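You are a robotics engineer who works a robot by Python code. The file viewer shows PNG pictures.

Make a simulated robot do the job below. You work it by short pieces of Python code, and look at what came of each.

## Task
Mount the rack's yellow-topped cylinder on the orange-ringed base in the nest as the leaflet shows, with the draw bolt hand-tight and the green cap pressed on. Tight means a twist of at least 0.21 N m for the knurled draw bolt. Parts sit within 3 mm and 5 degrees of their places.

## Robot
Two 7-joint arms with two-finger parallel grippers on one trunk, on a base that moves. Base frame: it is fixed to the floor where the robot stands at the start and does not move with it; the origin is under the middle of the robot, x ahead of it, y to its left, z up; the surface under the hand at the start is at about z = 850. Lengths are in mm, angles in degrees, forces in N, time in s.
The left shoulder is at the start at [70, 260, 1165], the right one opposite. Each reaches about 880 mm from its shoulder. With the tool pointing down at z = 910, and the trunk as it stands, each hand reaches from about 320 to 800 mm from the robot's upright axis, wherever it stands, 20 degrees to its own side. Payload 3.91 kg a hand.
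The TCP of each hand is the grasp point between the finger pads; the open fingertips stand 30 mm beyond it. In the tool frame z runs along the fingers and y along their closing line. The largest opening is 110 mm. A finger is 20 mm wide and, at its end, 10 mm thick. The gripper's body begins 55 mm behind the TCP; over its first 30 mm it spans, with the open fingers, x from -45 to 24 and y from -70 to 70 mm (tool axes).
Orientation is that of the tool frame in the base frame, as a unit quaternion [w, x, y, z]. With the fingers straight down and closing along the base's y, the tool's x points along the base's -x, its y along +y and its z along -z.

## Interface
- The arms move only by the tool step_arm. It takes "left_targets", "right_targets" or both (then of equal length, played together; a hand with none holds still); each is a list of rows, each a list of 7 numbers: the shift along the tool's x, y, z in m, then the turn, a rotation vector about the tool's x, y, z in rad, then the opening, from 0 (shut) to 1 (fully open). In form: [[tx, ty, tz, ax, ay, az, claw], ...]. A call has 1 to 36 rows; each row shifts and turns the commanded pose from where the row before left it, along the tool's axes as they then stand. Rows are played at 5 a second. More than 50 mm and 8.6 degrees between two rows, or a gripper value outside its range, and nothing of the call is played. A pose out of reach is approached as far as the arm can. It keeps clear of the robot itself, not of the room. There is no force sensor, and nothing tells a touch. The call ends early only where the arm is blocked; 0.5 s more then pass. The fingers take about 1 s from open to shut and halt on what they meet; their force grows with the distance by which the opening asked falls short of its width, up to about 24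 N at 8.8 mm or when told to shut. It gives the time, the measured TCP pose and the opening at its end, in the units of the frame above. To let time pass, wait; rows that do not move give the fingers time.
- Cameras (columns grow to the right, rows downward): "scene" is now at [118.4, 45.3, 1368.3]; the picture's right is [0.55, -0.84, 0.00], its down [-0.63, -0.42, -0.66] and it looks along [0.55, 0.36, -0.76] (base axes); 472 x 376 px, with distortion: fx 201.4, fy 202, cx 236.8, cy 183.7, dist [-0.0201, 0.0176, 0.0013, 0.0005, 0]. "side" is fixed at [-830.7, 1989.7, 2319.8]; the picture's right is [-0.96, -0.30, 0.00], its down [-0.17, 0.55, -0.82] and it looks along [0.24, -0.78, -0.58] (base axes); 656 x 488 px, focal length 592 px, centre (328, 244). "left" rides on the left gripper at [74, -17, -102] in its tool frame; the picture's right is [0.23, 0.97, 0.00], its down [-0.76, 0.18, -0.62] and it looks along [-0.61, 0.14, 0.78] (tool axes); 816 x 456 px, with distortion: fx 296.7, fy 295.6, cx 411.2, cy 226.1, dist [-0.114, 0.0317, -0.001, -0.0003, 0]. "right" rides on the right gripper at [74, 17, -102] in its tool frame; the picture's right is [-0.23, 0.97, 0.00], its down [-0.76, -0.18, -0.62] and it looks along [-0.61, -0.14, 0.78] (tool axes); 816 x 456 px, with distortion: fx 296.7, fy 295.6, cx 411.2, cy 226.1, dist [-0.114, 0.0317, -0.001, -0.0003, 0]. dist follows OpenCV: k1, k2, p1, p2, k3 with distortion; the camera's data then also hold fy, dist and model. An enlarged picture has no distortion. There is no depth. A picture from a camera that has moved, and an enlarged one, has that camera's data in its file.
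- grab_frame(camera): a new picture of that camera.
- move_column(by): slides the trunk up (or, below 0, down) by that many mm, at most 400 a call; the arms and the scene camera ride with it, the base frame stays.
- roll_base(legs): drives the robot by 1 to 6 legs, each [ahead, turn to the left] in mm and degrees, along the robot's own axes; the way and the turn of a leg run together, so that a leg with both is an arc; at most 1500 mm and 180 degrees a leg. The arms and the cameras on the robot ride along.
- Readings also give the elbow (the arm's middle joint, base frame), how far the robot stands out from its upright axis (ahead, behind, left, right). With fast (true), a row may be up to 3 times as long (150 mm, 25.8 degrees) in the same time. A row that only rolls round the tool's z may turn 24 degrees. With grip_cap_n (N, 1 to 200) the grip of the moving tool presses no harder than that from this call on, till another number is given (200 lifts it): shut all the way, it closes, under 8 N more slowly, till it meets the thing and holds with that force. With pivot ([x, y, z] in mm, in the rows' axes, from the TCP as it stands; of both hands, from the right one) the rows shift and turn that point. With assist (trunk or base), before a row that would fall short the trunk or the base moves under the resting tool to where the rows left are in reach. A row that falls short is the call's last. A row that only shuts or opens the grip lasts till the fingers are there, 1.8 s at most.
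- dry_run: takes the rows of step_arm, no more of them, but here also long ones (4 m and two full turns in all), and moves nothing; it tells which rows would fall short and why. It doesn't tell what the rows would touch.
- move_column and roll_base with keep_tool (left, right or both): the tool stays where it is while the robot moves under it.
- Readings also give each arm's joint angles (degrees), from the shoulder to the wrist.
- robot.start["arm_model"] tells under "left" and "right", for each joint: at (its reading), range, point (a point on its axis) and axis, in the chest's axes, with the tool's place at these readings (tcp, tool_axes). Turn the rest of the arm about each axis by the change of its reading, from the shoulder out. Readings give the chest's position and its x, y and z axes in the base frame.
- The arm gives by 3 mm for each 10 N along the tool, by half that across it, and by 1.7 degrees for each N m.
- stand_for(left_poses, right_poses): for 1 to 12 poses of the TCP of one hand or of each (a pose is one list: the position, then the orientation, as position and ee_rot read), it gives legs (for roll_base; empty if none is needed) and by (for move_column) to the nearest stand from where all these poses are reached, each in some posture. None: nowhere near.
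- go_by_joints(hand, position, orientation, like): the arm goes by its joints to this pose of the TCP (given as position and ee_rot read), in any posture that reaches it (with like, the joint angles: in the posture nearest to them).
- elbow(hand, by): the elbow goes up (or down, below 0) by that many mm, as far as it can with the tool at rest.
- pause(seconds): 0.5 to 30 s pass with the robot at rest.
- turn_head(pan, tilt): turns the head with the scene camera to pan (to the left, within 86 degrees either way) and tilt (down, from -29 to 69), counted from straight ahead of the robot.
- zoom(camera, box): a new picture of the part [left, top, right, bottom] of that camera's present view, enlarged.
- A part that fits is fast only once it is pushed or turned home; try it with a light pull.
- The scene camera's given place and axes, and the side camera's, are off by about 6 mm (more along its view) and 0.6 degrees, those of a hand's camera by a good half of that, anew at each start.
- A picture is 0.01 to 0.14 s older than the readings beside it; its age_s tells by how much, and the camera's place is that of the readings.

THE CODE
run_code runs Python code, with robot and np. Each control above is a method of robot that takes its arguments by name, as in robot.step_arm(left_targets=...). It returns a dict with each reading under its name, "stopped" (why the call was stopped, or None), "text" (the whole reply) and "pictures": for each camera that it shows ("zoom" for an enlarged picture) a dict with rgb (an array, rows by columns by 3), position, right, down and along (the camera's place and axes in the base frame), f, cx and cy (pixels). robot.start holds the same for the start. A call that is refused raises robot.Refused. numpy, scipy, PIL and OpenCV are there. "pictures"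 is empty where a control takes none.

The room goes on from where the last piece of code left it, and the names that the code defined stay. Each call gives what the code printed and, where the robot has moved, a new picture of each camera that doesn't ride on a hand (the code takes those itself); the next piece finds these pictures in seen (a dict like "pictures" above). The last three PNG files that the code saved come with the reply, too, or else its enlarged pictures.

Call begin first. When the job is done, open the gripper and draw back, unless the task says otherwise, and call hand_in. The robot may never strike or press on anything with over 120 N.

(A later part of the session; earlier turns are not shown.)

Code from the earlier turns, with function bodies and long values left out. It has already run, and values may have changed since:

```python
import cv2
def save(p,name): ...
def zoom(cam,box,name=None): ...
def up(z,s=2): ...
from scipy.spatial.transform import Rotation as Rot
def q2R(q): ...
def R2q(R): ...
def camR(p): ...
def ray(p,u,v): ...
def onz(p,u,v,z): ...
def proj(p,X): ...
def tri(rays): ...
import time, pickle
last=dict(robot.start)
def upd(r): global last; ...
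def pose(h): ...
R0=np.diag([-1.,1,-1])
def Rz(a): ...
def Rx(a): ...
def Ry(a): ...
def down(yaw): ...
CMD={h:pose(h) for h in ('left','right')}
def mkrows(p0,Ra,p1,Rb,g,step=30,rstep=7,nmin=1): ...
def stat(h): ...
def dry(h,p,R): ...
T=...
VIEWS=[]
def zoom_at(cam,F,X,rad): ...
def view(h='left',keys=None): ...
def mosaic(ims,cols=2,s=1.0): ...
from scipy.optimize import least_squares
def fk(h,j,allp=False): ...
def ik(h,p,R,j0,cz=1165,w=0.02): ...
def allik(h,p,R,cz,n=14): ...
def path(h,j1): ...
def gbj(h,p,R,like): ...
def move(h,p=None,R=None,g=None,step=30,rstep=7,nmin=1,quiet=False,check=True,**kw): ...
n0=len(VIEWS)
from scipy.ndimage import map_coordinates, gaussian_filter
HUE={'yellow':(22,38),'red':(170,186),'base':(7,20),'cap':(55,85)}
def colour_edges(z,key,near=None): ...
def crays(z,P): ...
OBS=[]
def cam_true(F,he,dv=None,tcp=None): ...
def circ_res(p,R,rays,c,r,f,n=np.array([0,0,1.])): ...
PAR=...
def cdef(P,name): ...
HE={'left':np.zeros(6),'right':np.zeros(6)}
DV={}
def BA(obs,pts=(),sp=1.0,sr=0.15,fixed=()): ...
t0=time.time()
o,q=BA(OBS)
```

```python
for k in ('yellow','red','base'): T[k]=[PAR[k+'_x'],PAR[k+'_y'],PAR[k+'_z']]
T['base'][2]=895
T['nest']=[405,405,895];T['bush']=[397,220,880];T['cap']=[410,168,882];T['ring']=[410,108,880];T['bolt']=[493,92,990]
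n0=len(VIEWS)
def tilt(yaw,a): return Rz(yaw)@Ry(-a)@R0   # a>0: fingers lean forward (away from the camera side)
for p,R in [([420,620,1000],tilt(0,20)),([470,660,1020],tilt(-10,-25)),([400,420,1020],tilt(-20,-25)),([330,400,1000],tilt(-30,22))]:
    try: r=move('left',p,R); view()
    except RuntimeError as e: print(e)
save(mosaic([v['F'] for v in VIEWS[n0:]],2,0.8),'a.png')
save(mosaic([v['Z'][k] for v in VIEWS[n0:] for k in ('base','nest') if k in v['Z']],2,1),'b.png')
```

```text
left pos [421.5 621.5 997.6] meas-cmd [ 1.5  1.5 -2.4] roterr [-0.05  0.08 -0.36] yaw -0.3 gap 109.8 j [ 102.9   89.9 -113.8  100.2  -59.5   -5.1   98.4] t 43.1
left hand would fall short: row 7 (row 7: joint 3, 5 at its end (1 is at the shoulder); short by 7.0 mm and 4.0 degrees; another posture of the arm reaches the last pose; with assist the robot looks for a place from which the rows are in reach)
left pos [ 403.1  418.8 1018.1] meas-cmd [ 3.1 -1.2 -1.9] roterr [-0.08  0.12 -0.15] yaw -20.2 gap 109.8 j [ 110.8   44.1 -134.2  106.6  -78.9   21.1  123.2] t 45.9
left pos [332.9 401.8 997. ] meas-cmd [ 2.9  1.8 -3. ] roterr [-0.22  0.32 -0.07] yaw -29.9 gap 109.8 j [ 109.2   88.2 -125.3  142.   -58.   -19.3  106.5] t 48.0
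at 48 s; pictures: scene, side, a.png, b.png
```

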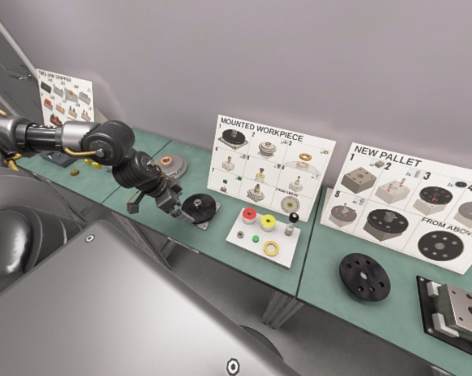

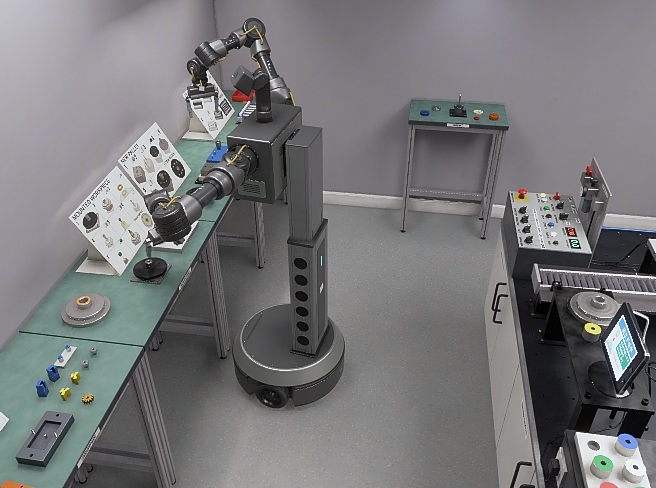

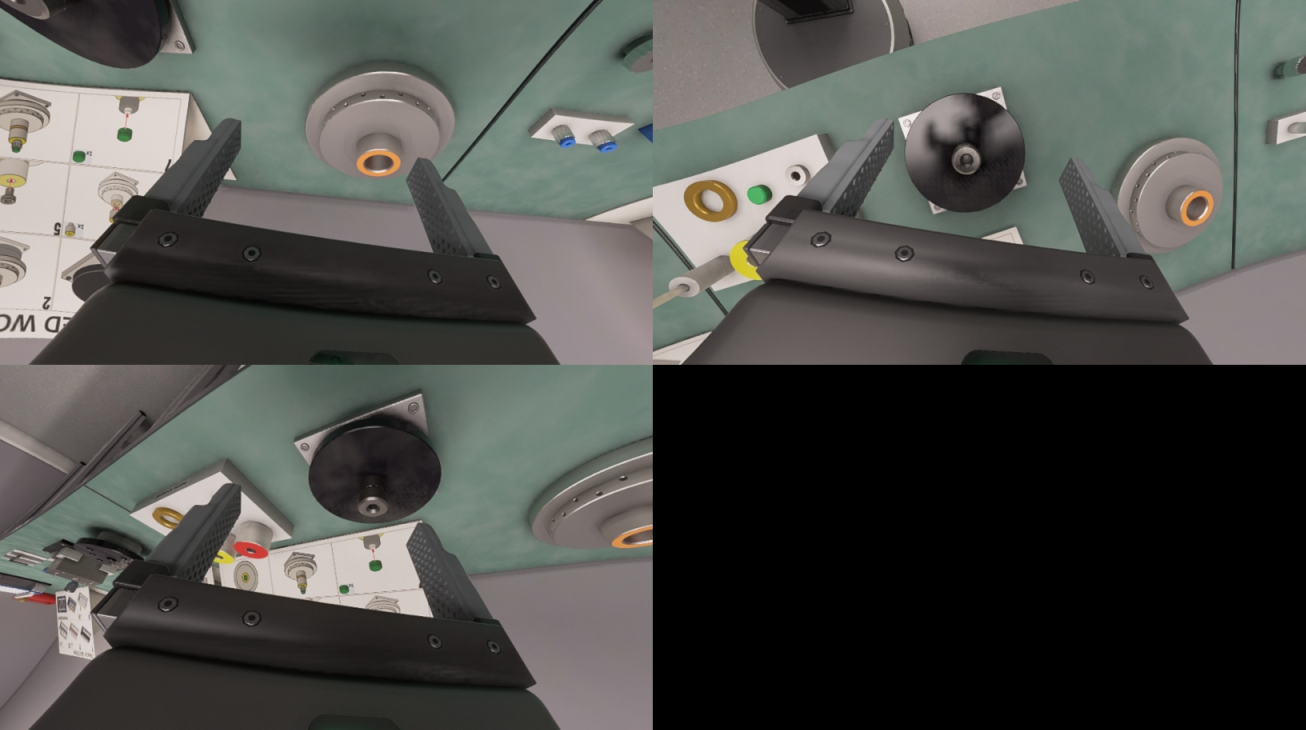

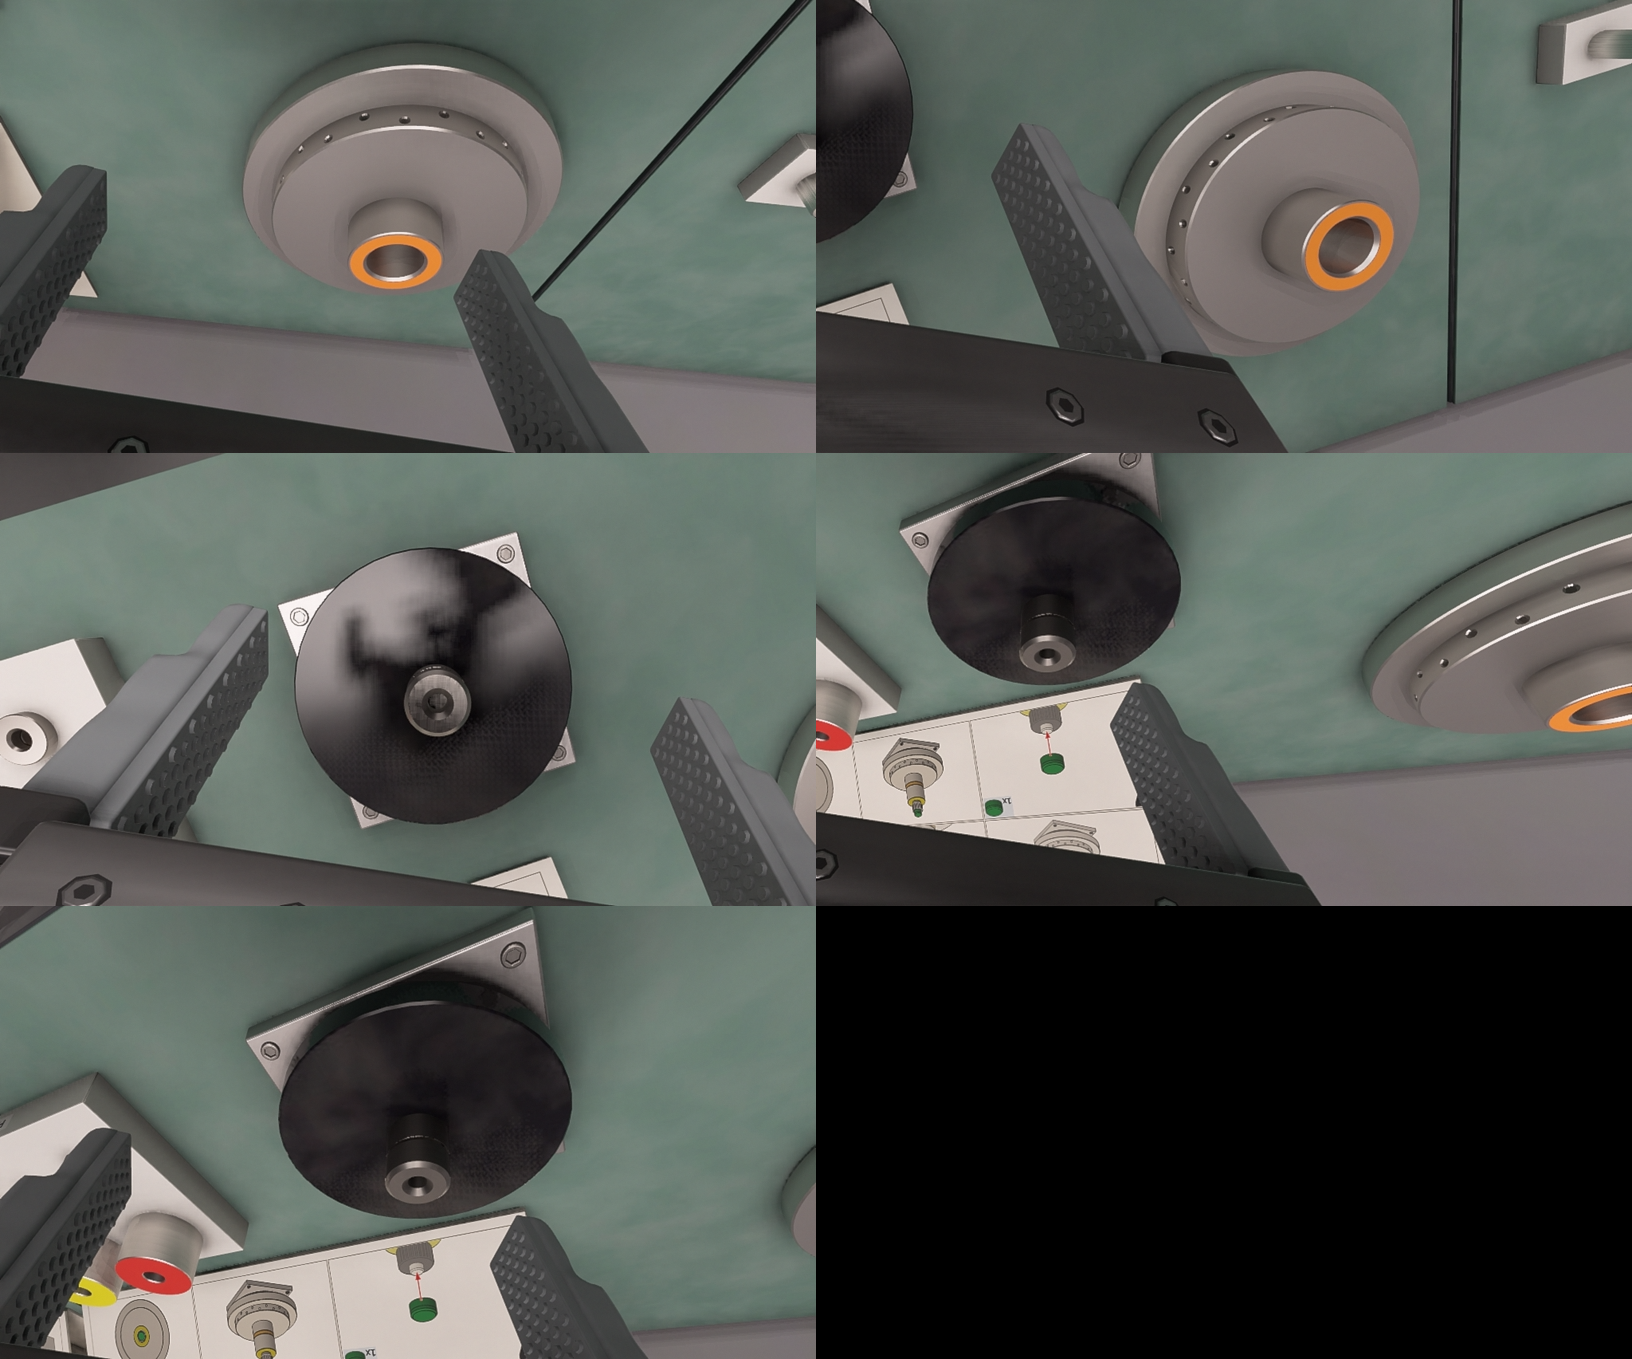

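```python
def add_colour(vi,keys=('yellow','red','base')):
    V=VIEWS[vi]
    for k in keys:
        if k in V['Z']:
            e=colour_edges(V['Z'][k],k)
            if 'o' in e and 'i' in e:
                for nm in 'oi': OBS.append((vi,k+'_'+nm,crays(V['Z'][k],e[nm][::2]),V['Z'][k]['f']))
OBS=[]
for vi in range(len(VIEWS)): add_colour(vi)
o,q=BA(OBS)
def tc(vi,z=None):
    V=VIEWS[vi]; z=V['F'] if z is None else (V['Z'][z] if isinstance(z,str) else z)
    p,R=cam_true(V['F'],HE[V['h']],DV.get(vi,np.zeros(6)),V['tcp'][0])
    d=dict(z);d.update(position=p,right=R[:,0],down=R[:,1],along=R[:,2]);return d
def rect(p,c,half,n=400):
    g=np.linspace(half,-half,n); X=np.stack(np.meshgrid(g,g,indexing='ij'),-1)  # row: x decreasing; col: y decreasing
    P=np.c_[X.reshape(-1,2)+c[:2],np.full(n*n,c[2])]; uv=proj(p,P).reshape(n,n,2).astype(np.float32)
    return cv2.remap(p['rgb'],uv[...,0],uv[...,1],cv2.INTER_CUBIC)
def cross(im,step=None,half=None):
    im=im.copy();n=im.shape[0];cv2.line(im,(n//2,0),(n//2,n),(255,0,0),1);cv2.line(im,(0,n//2),(n,n//2),(255,0,0),1);return im
# pin centre by hand from earlier pictures
pin={17+1:(437,704-453),17+2:(417,1184-906)}
rs=[ray(tc(v,'nest'),*uv) for v,uv in pin.items()]+[ray(tc(14,'nest'),(1124-897)/.55,(600-498)/.55),ray(tc(12,'nest'),219/.55,(638-498)/.55),ray(tc(5,'nest'),(687-449)/.55,(369-249)/.55)]
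pinc,res=tri(rs);print(pinc,res)
NV=[i for i,V in enumerate(VIEWS) if 'nest' in V['Z'] and i not in (16,17)]
save(mosaic([cross(rect(tc(i,'nest'),pinc,25,300)) for i in NV],5),'a.png');print(NV)
```

```text
HE {'left': array([ 0.07, -3.28,  0.56,  0.19, -0.45, -0.16]), 'right': array([ 0.,  0.,  0., -0., -0., -0.])} 
sd [0.43 1.23 1.42 0.08 0.08 0.09 4.   4.   4.   0.4  0.4  0.4 ]
{'yellow_x': np.float64(479.84), 'yellow_y': np.float64(159.4), 'yellow_z': np.float64(910.03), 'yellow_o_r': np.float64(24.6), 'yellow_i_r': np.float64(7.59), 'red_x': np.float64(469.72), 'red_y': np.float64(228.75), 'red_z': np.float64(910.06), 'red_o_r': np.float64(24.61), 'red_i_r': np.float64(7.59), 'base_x': np.float64(510.91), 'base_y': np.float64(685.89), 'base_z': np.float64(909.77), 'base_o_r': np.float64(23.41), 'base_i_r': np.float64(16.68)}
[406.96 411.73 912.64] [0.37818410063564156, 0.6334879364233992, 0.28770447068267413, 0.5219211188381795, 0.47864047091320555]
[0, 1, 2, 3, 4, 5, 6, 11, 12, 13, 14, 15, 18, 19]
at 48 s; pictures: a.png
```

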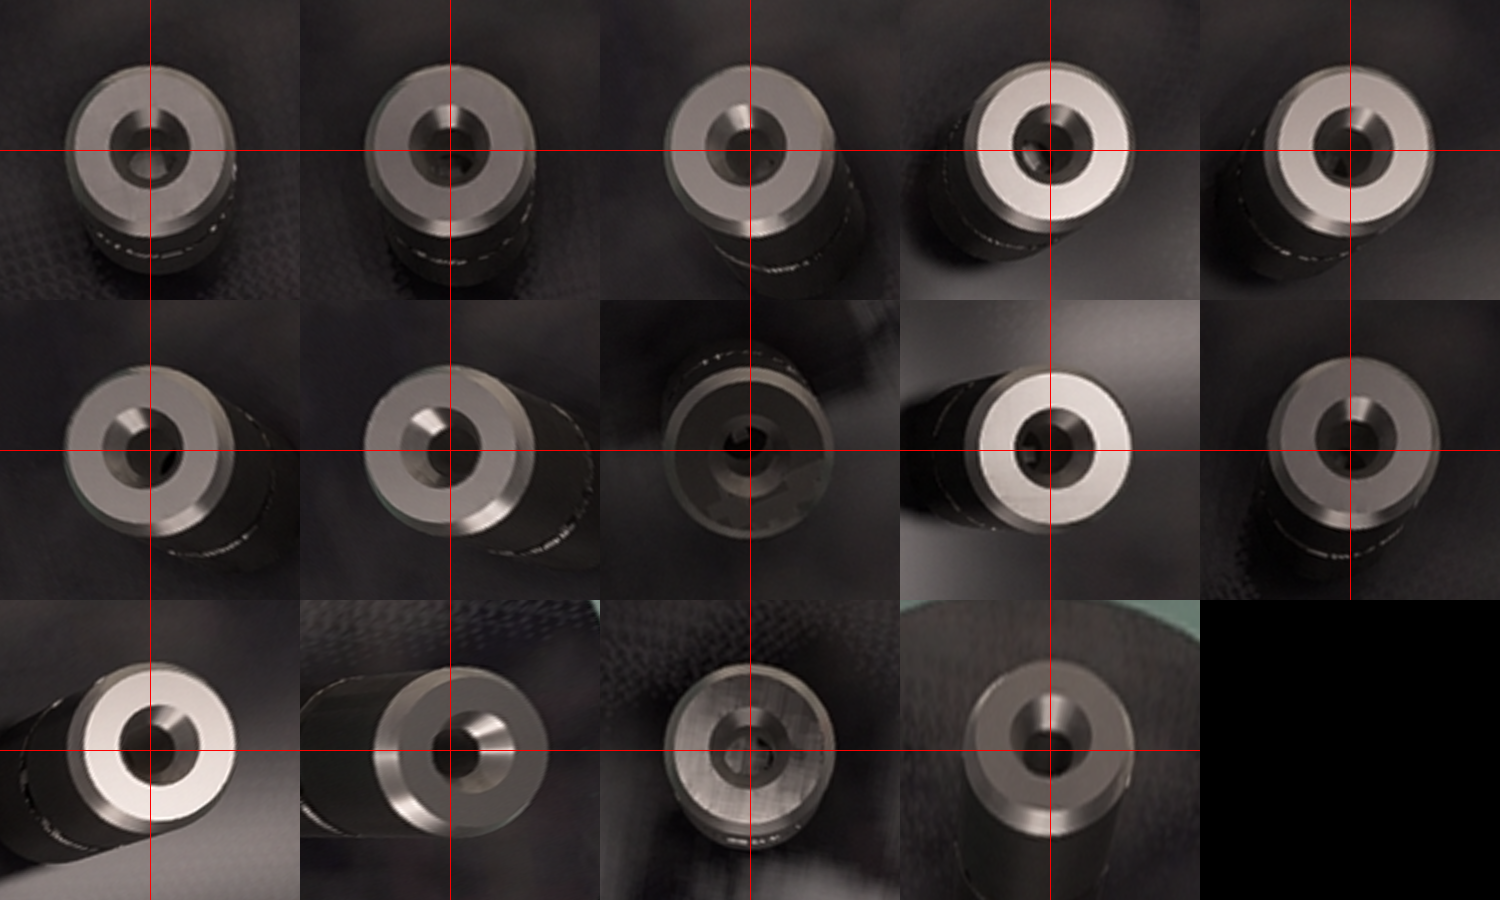

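```python
def grad_edges(p,c,r,w=1.0,pol=0,n=48,minc=6,arc=None,nrm=None):
    # pol +1: brighter outside; -1: darker outside; w in mm
    im=gaussian_filter(p['rgb'].astype(float),(0.7,0.7,0)); H,W=im.shape[:2]
    th=np.linspace(0,2*np.pi,n,endpoint=False) if arc is None else np.radians(np.linspace(*arc,n))
    s=np.linspace(-w,w,41);out=[]
    B=np.eye(3) if nrm is None else Rot.align_vectors([nrm],[[0,0,1]])[0].as_matrix()
    for t in th:
        uv=proj(p,np.asarray(c)+np.outer(r+s,B@[np.cos(t),np.sin(t),0]))
        if uv.min()<2 or uv[:,0].max()>W-3 or uv[:,1].max()>H-3: continue
        v=np.stack([map_coordinates(im[...,k],[uv[:,1],uv[:,0]],order=1) for k in range(3)],1)
        px=np.linalg.norm(uv[-1]-uv[0])/40
        g=gaussian_filter(np.gradient(v,axis=0),(max(0.7,0.5/px),0),mode='nearest')/px
        m=np.linalg.norm(g,axis=1)/1.73 if pol==0 else pol*g.mean(1)
        k=int(np.argmax(m))
        if k<2 or k>38 or m[k]<minc: continue
        d=0.5*(m[k-1]-m[k+1])/(m[k-1]-2*m[k]+m[k+1]); out.append(uv[k]+d*(uv[k+1]-uv[k-1])/2)
    return np.array(out)
def draw_circ(im,p,c,r,col=(0,255,255),s=1):
    th=np.linspace(0,2*np.pi,90); uv=proj(p,np.asarray(c)+r*np.c_[np.cos(th),np.sin(th),0*th])
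    for u,v in uv: cv2.circle(im,(int(round(((u+.5)*s-.5)*16)),int(round(((v+.5)*s-.5)*16))),12,col,-1,cv2.LINE_AA,4)
    return im
PAR.update(nest_x=407.2,nest_y=411.6,nest_z=914,nest_i_r=6.8,nest_o_r=12.5)
for it in range(2):
    OBS=[o for o in OBS if not o[1].startswith('nest')]
    for vi in NV:
        p=tc(vi,'nest')
        for nm,pol in (('nest_i',1),('nest_o',-1)):
            if vi in (11,15): continue
            e=grad_edges(p,*cdef(PAR,nm),w=1.3,pol=pol,n=28,minc=4)
            if len(e)>10: OBS.append((vi,nm,crays(p,e),p['f']))
    o,q=BA(OBS)
print([(v,nm,len(e),round(float(np.median(np.abs(e))),2)) for (v,nm,_,_),e in zip(OBS,o) if nm[0]=='n'])
c=np.array([PAR['nest_x'],PAR['nest_y'],0])
save(mosaic([cross(rect(tc(i,'nest'),c+[0,0,878],90,450)) for i in (1,5,12,14,18,19)],3),'a.png')
```

```text
HE {'left': array([ 0.09, -3.48,  0.88,  0.2 , -0.47, -0.13]), 'right': array([0., 0., 0., 0., 0., 0.])} 
sd [0.4  1.05 1.24 0.08 0.08 0.08 4.   4.   4.   0.4  0.4  0.4 ]
{'yellow_x': np.float64(479.79), 'yellow_y': np.float64(159.4), 'yellow_z': np.float64(909.7), 'yellow_o_r': np.float64(24.59), 'yellow_i_r': np.float64(7.59), 'red_x': np.float64(469.71), 'red_y': np.float64(228.73), 'red_z': np.float64(909.73), 'red_o_r': np.float64(24.6), 'red_i_r': np.float64(7.59), 'base_x': np.float64(511.23), 'base_y': np.float64(685.86), 'base_z': np.float64(909.32), 'base_o_r': np.float64(23.42), 'base_i_r': np.float64(16.69), 'nest_x': np.float64(406.9), 'nest_y': np.float64(411.66), 'nest_z': np.float64(914.49), 'nest_i_r': np.float64(6.72), 'nest_o_r': np.float64(12.53)}
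HE {'left': array([ 0.06, -3.5 ,  0.92,  0.2 , -0.46, -0.13]), 'right': array([ 0.,  0.,  0., -0.,  0., -0.])} 
sd [0.4  1.05 1.24 0.08 0.08 0.08 4.   4.   4.   0.4  0.4  0.4 ]
{'yellow_x': np.float64(479.76), 'yellow_y': np.float64(159.43), 'yellow_z': np.float64(909.71), 'yellow_o_r': np.float64(24.59), 'yellow_i_r': np.float64(7.59), 'red_x': np.float64(469.69), 'red_y': np.float64(228.75), 'red_z': np.float64(909.74), 'red_o_r': np.float64(24.6), 'red_i_r': np.float64(7.58), 'base_x': np.float64(511.25), 'base_y': np.float64(685.87), 'base_z': np.float64(909.24), 'base_o_r': np.float64(23.43), 'base_i_r': np.float64(16.69), 'nest_x': np.float64(406.88), 'nest_y': np.float64(411.66), 'nest_z': np.float64(914.54), 'nest_i_r': np.float64(6.72), 'nest_o_r': np.float64(12.53)}
[(0, 'nest_i', 27, 0.21), (0, 'nest_o', 22, 0.23), (1, 'nest_i', 25, 0.21), (1, 'nest_o', 20, 0.32), (2, 'nest_i', 25, 0.18), (2, 'nest_o', 24, 0.17), (3, 'nest_i', 28, 0.06), (3, 'nest_o', 24, 0.12), (4, 'nest_i', 26, 0.09), (4, 'nest_o', 25, 0.12), (5, 'nest_i', 25, 0.11), (5, 'nest_o', 21, 0.2), (6, 'nest_i', 25, 0.13), (6, 'nest_o', 20, 0.23), (12, 'nest_i', 28, 0.07), (12, 'nest_o', 28, 0.07), (13, 'nest_i', 25, 0.17), (13, 'nest_o', 20, 0.31), (14, 'nest_i', 28, 0.09), (14, 'nest_o', 28, 0.11), (18, 'nest_i', 24, 0.08), (18, 'nest_o', 15, 0.17), (19, 'nest_i', 23, 0.12), (19, 'nest_o', 22, 0.33)]
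at 48 s; pictures: a.png
```

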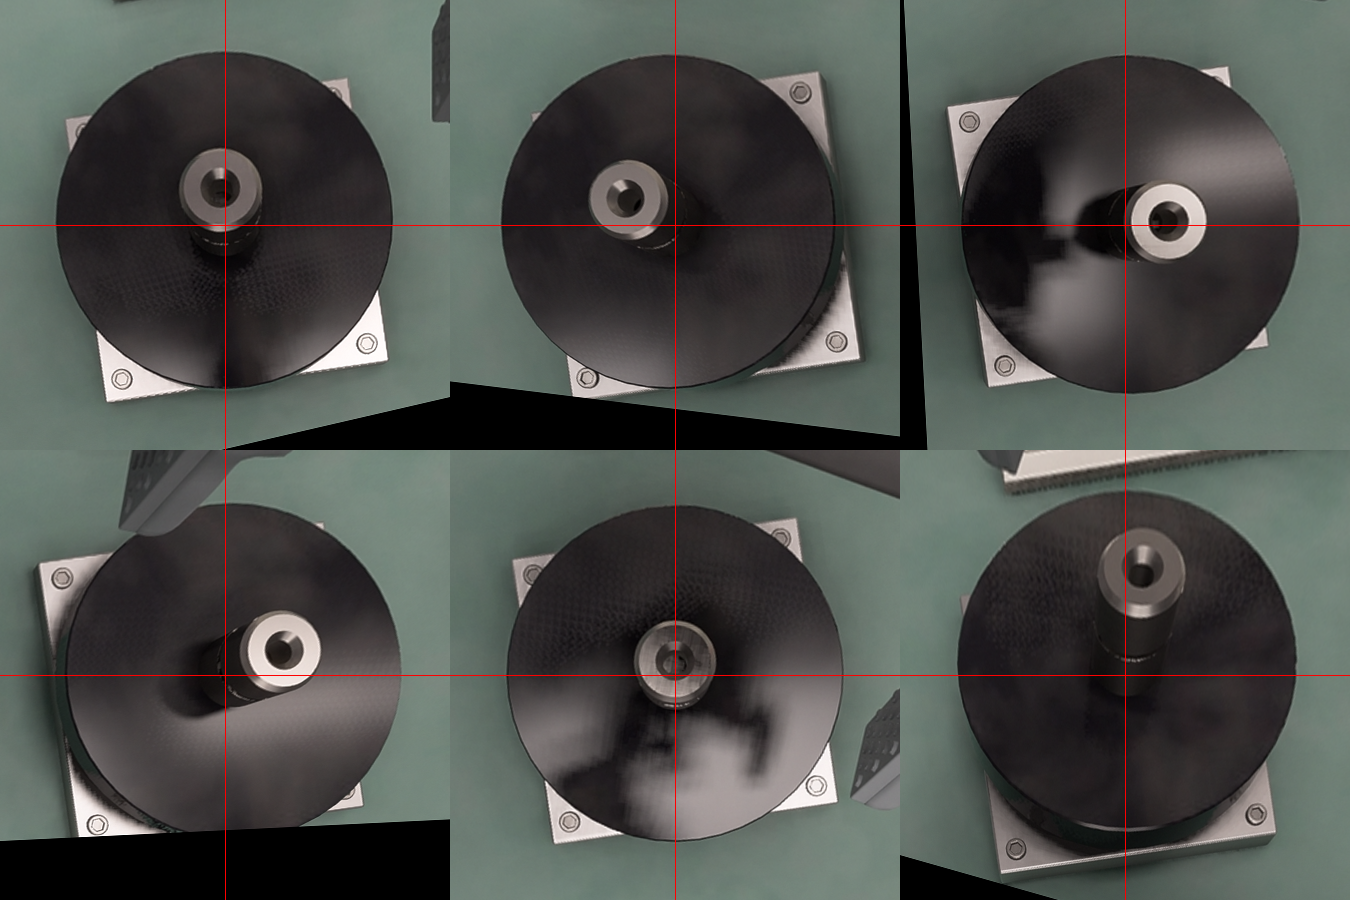

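```python
def fit_circle(pics,c,r,w=(3,1.5,1),pol=0,free=(0,1,2,3),minc=4,arcs=None,n=48,verbose=True):
    x=np.r_[c,r].astype(float);free=list(free)
    for ww in w:
        E=[grad_edges(p,x[:3],x[3],w=ww,pol=pol,minc=minc,n=n,arc=None if arcs is None else arcs(p,x)) for p in pics]
        def f(y):
            xx=x.copy();xx[free]=y
            return np.concatenate([circ_res(np.array(p['position']),camR(p),crays(p,e),xx[:3],xx[3],p['f']) for p,e in zip(pics,E) if len(e)])
        s=least_squares(f,x[free],loss='cauchy',f_scale=0.5);x[free]=s.x
    if verbose: print('circle',x,'n',len(s.fun),'med',np.median(np.abs(s.fun)).round(2),'inl',(np.abs(s.fun)<0.8).mean().round(2))
    return x
def far(p,x,h=85):
    d=x[:2]-p['position'][:2];a=np.degrees(np.arctan2(d[1],d[0]));return (a-h,a+h)
def near(p,x,h=70):
    d=x[:2]-p['position'][:2];a=np.degrees(np.arctan2(d[1],d[0]))+180;return (a-h,a+h)
pics=[tc(i,'nest') for i in NV]
disc=fit_circle(pics,[406.9,411.7,882],66,pol=1,arcs=far)
BV=[0,4,14,15,16,17,18]
pb=[tc(i,'base') for i in BV]
bc=np.array([PAR['base_x'],PAR['base_y'],0])
save(mosaic([cross(rect(tc(i,'base'),bc+[0,0,z],100,500)) for z in (867,882) for i in (16,17,18)],3),'a.png')
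```

```text
circle [406.77 411.63 883.48  65.93] n 613 med 0.18 inl 0.98
at 48 s; pictures: a.png
```

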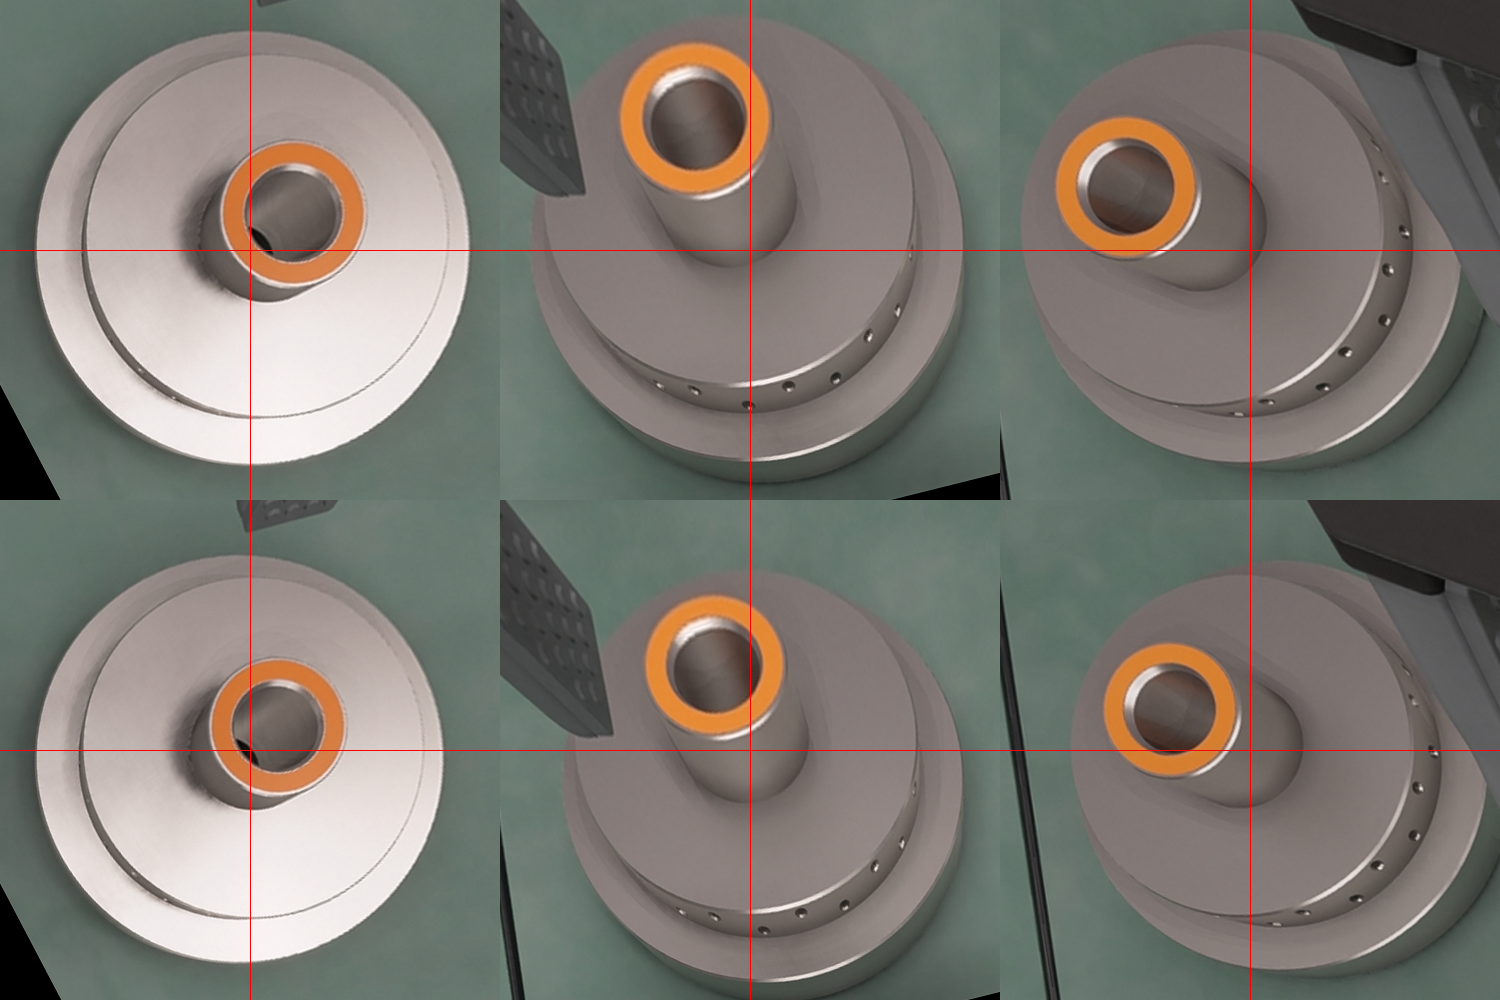

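```python
bx,by=PAR['base_x'],PAR['base_y']
t1=fit_circle([tc(i,'base') for i in (15,16)],[bx,by,869],86,pol=-1,free=(2,3))
t2=fit_circle([tc(i,'base') for i in (4,14,17,18,0)],[bx,by,884],67,w=(2,1.2,1),pol=-1,free=(2,3),arcs=lambda p,x:near(p,x,60))
t0_=fit_circle([tc(i,'base') for i in (4,14,17,18,0)],[bx,by,852],86,w=(3,1.5,1),pol=0,free=(2,),arcs=lambda p,x:near(p,x,50),minc=2)
RV=[5,6,7,8,9,10,11,1]
for k in ('bush','cap','ring','bolt'): print(k,[i for i,V in enumerate(VIEWS) if k in V['Z']])
def triuv(key,d): return tri([ray(tc(v,key),*uv) for v,uv in d.items()])
ims=[]
for k,c,h in (('bush',[396.5,221,880],25),('cap',[407,168,882],25),('ring',[410,109,880],35)):
    for i in (1,6,8,9,11): ims.append(cross(rect(tc(i,k if k in VIEWS[i]['Z'] else None),np.array(c,float),h,300)))
save(mosaic(ims,5),'a.png')
save(mosaic([VIEWS[i]['Z']['bolt'] for i in (6,7,8,9,10)],3,0.7),'b.png')
```

```text
circle [511.25 685.87 870.15  85.61] n 94 med 0.12 inl 1.0
circle [511.25 685.87 882.16  65.8 ] n 185 med 0.4 inl 0.82
circle [511.25 685.87 850.16  86.  ] n 187 med 0.32 inl 0.9
bush [0, 1, 2, 3, 4, 5, 6, 7, 8, 9, 10, 11, 12, 13, 14, 16, 18, 19]
cap [0, 1, 2, 3, 4, 5, 6, 7, 8, 9, 10, 11, 12, 13, 16, 18, 19]
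ring [0, 2, 3, 4, 5, 6, 7, 8, 9, 10, 11, 12, 13, 16, 18, 19]
bolt [5, 6, 7, 8, 9, 10, 12, 13, 16, 19]
at 48 s; pictures: a.png, b.png
```

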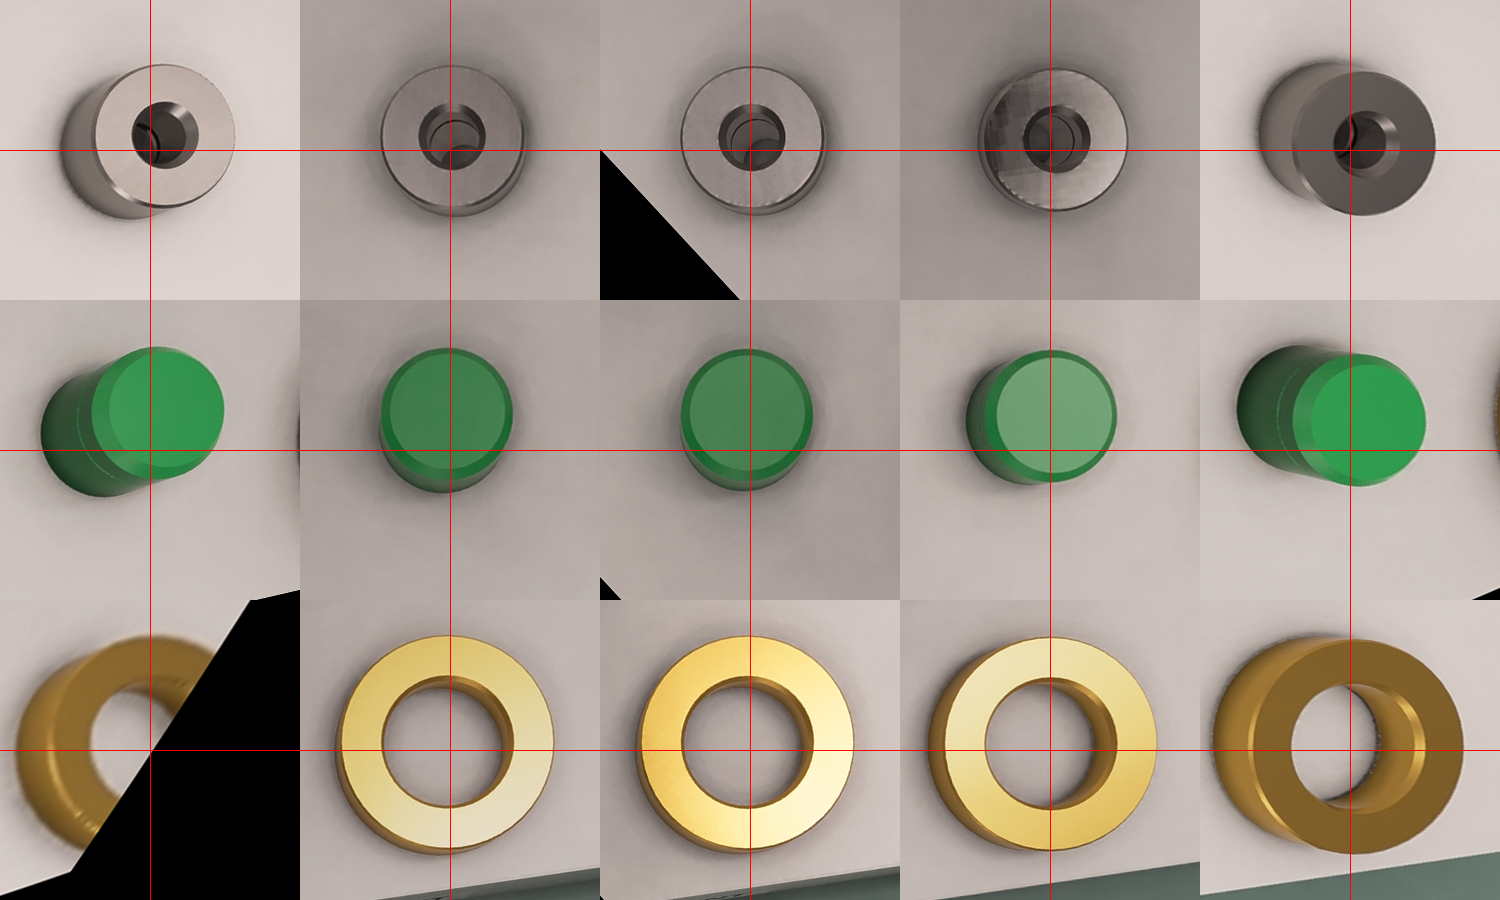

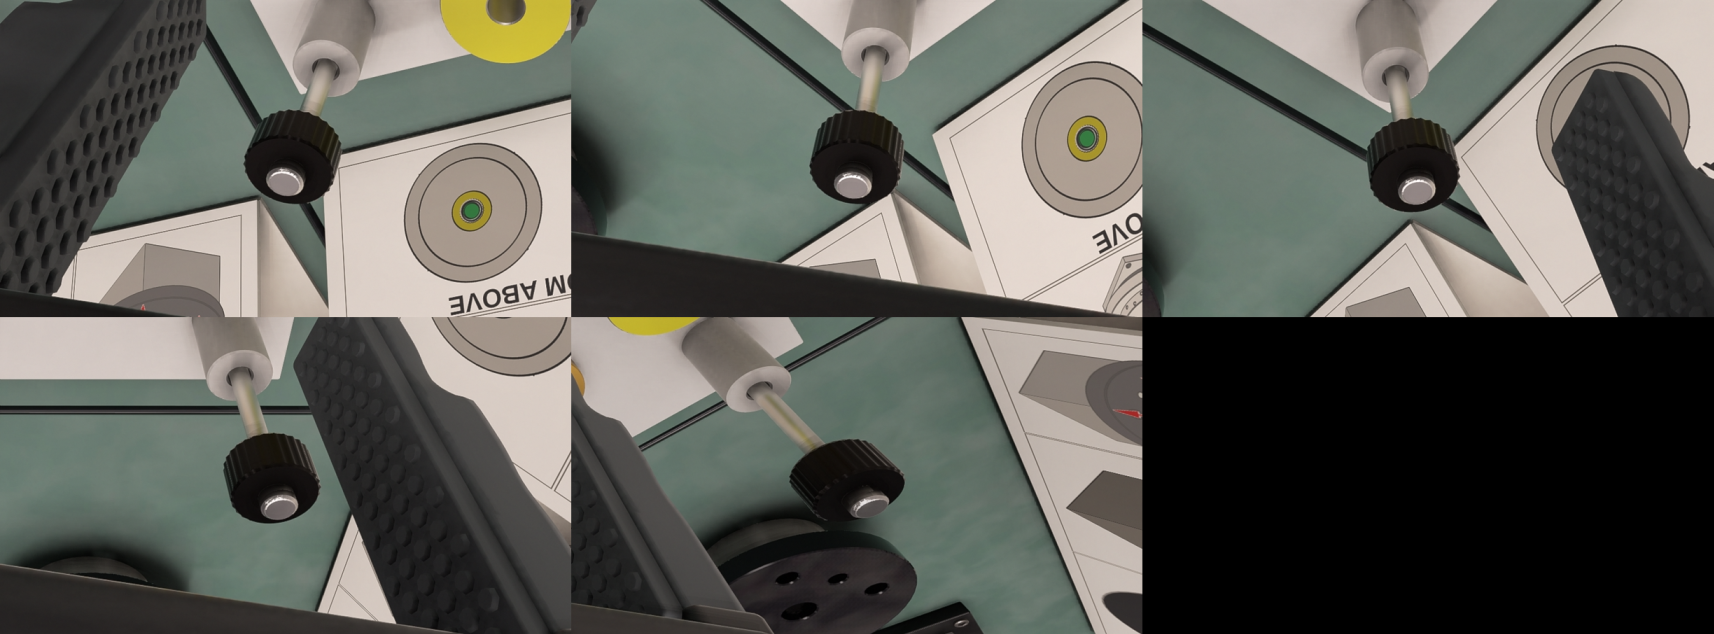

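```python
RV=[1,5,6,7,8,9,10,11]
pk=lambda k,vs=RV:[tc(i,k) for i in vs if k in VIEWS[i]['Z']]
bush_i=fit_circle(pk('bush'),[398.5,220.5,882],5.6,w=(1.5,1,.7),pol=1)
bush_o=fit_circle(pk('bush'),bush_i[:3],11.7,w=(1,.7),pol=0,free=(3,))
cap_o=fit_circle(pk('cap'),[412.5,168.3,885],11,w=(2,1,.7),pol=1,arcs=far)
cap_t=fit_circle(pk('cap',[5,6,7,8,9,10]),[cap_o[0],cap_o[1],cap_o[2]+1.2],9.6,w=(.7,.6),pol=-1,minc=1.5,free=(2,3))
ring_i=fit_circle(pk('ring',[5,6,7,8,9]),[411.5,109.7,882],15.4,w=(1.2,.8),pol=1)
ring_o=fit_circle(pk('ring',[5,6,7,8,9,11]),ring_i[:3],24.7,w=(1,.7),pol=0,arcs=far)
rk=fit_circle(pk('ring',[5,6,7,9,11]),[ring_o[0],ring_o[1],874],25,w=(1.5,1,.7),pol=1,arcs=lambda p,x:near(p,x,45),free=(2,),minc=2)
rk=fit_circle(pk('cap',[1,5,9,10,11]),[cap_o[0],cap_o[1],874],11,w=(1.5,1,.7),pol=1,arcs=lambda p,x:near(p,x,45),free=(2,),minc=2)
rk=fit_circle(pk('bush',[1,10,11]),[bush_i[0],bush_i[1],874],12,w=(1.5,1,.7),pol=1,arcs=lambda p,x:near(p,x,45),free=(2,),minc=2)
bt,res=triuv('bolt',{6:(285/.7,182/.7),7:((852-571)/.7,186/.7),8:((1416-1142)/.7,191/.7),9:(279/.7,(507-317)/.7),10:((869-571)/.7,(506-317)/.7)});print(bt,res)
boltc=fit_circle(pk('bolt',[6,7,8,9,10]),bt,5,w=(1.2,.7),pol=-1,arcs=far)
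ht,res=triuv('bolt',{6:(327/.7,68/.7),7:((875-571)/.7,55/.7),8:((1395-1142)/.7,76/.7),9:(240/.7,(376-317)/.7),10:((759-571)/.7,(390-317)/.7)});print('holder top',ht,res)
# rack corners
print('rack',tri([ray(tc(9),379,489-456),ray(tc(7),434,23),ray(tc(6),1297-816,37)]),tri([ray(tc(9),544,491-456),ray(tc(7),513,134),ray(tc(8),1405-816,63)]),tri([ray(tc(9),391,686-456),ray(tc(8),1168-816,152),ray(tc(6),1095-816,99)]))
ims=[]
for i in (6,8,10):
    p=tc(i,'bolt');im=up(p,1.5)
    for dz,r in ((0,5),(-6,15),(-22,15)): draw_circ(im,p,boltc[:3]+[0,0,dz],r,s=1.5)
    ims.append(im[50:600,300:900])
save(mosaic(ims,3),'a.png')
```

```text
circle [398.14 220.38 882.6    5.57] n 357 med 0.13 inl 1.0
circle [398.14 220.38 882.6   11.52] n 368 med 0.19 inl 0.77
circle [412.44 168.65 884.    10.98] n 384 med 0.13 inl 0.98
circle [412.44 168.65 885.54   9.51] n 273 med 0.1 inl 1.0
circle [411.24 110.19 882.42  15.46] n 240 med 0.06 inl 1.0
circle [411.21 110.22 882.37  24.52] n 288 med 0.08 inl 0.92
circle [411.21 110.22 874.94  25.  ] n 219 med 0.14 inl 0.97
circle [412.44 168.65 874.66  11.  ] n 240 med 0.09 inl 1.0
circle [398.14 220.38 874.8   12.  ] n 138 med 0.72 inl 0.54
[494.34  86.75 984.86] [0.16127009843728335, 0.2121686587256797, 0.09432784864298992, 0.15622342073621873, 0.21875293238193957]
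circle [494.17  86.89 985.04   6.01] n 219 med 0.13 inl 0.99
holder top [494.3   86.98 916.3 ] [0.4700313497793734, 0.16905724617114998, 0.1594067743512225, 0.16105457793315103, 0.3101439076583268]
rack (array([357.38, 252.75, 872.88]), [0.43886886445660966, 0.9810520008186082, 0.5693442809883684]) (array([500.05, 273.61, 871.36]), [0.7520100053267518, 0.43375309374838805, 0.3195204352320009]) (array([388.09,  36.69, 874.66]), [0.7493168965596326, 0.4781881322146542, 0.35198308541282813])
at 48 s; pictures: a.png
```

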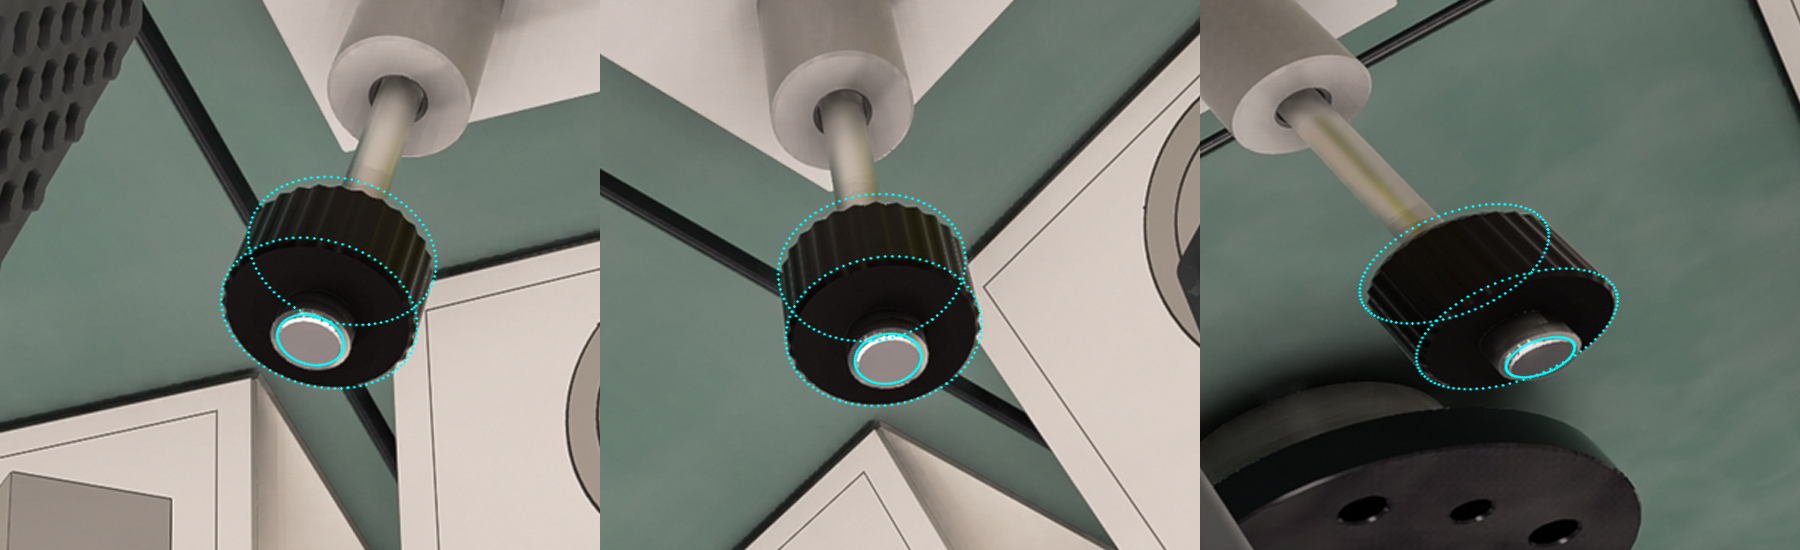

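```python
move('left',[400,520,1040],down(-10))
move('left',[bx,by,990],down(-10))
dry('left',[bx,by,914],down(-10))
def toolcam(h,z):
    # picture z re-expressed in the tool frame, with the calibrated mount
    s=1 if h=='left' else -1
    return z
V=view(keys=['base']);vi=len(VIEWS)-1
F=V['F'];p,R=V['tcp']
print('cam in tool',R.T@(F['position']-p),(R.T@camR(F)).T.round(4).tolist())
RC=np.mean([v['tcp'][1].T@camR(v['F']) for v in VIEWS],0);PC=np.mean([v['tcp'][1].T@(v['F']['position']-v['tcp'][0]) for v in VIEWS],0)
U,_,Vt=np.linalg.svd(RC);RC=U@Vt
print(PC,np.std([v['tcp'][1].T@(v['F']['position']-v['tcp'][0]) for v in VIEWS],0),RC.T.round(4).tolist())
def toolcam(z):
    p=PC+RC@HE['left'][:3];R=RC@Rot.from_rotvec(np.radians(HE['left'][3:])).as_matrix()
    d=dict(z);d.update(position=p,right=R[:,0],down=R[:,1],along=R[:,2]);return d
ims=[];FZ=[]
for g in (1.0,0.62):
    move('left',g=g,nmin=1,quiet=True);upd(robot.pause(seconds=0.6));gap=last['left_finger_gap'];print(gap)
    for s in (-1,1):
        u,v=proj(toolcam(F),[0,s*gap/2,22])[0]
        z=zoom('left',[u-72,v-40,u+72,v+40]);FZ.append((s,gap,z));im=z['rgb'].copy()
        for X in ([10,s*gap/2,30],[-10,s*gap/2,30],[10,s*(gap/2+10),30],[10,s*gap/2,10],[-10,s*gap/2,10]):
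            a,b=proj(toolcam(z),X)[0];cv2.circle(im,(int(round(a)),int(round(b))),3,(255,0,0),-1)
        ims.append(im)
save(mosaic(ims),'a.png');save(V['F'],'b.png')
```

```text
left pos [ 405.3  520.1 1037.5] meas-cmd [ 5.3  0.1 -2.5] roterr [-0.1   0.12 -0.67] yaw -10.7 gap 109.8 j [ 114.5   74.2 -120.6  109.7  -81.4    3.9  113.5] t 50.2
left pos [512.3 685.4 988.2] meas-cmd [ 1.05 -0.47 -1.8 ] roterr [-0.22  0.13 -0.1 ] yaw -10.1 gap 109.8 j [  97.5   53.5 -131.9   41.7  -67.9   29.4   72.1] t 52.2
every row is in reach
cam in tool [  73.67  -17.79 -103.51] [[0.2268, 0.9739, 0.0009], [-0.7611, 0.1778, -0.6239], [-0.6078, 0.1407, 0.7815]]
[  73.77  -17.05 -102.21] [0.87 0.93 0.81] [[0.2268, 0.9739, -0.0001], [-0.7617, 0.1773, -0.6232], [-0.607, 0.1414, 0.782]]
109.8
68.5
at 56 s; pictures: scene, side, a.png, b.png
```

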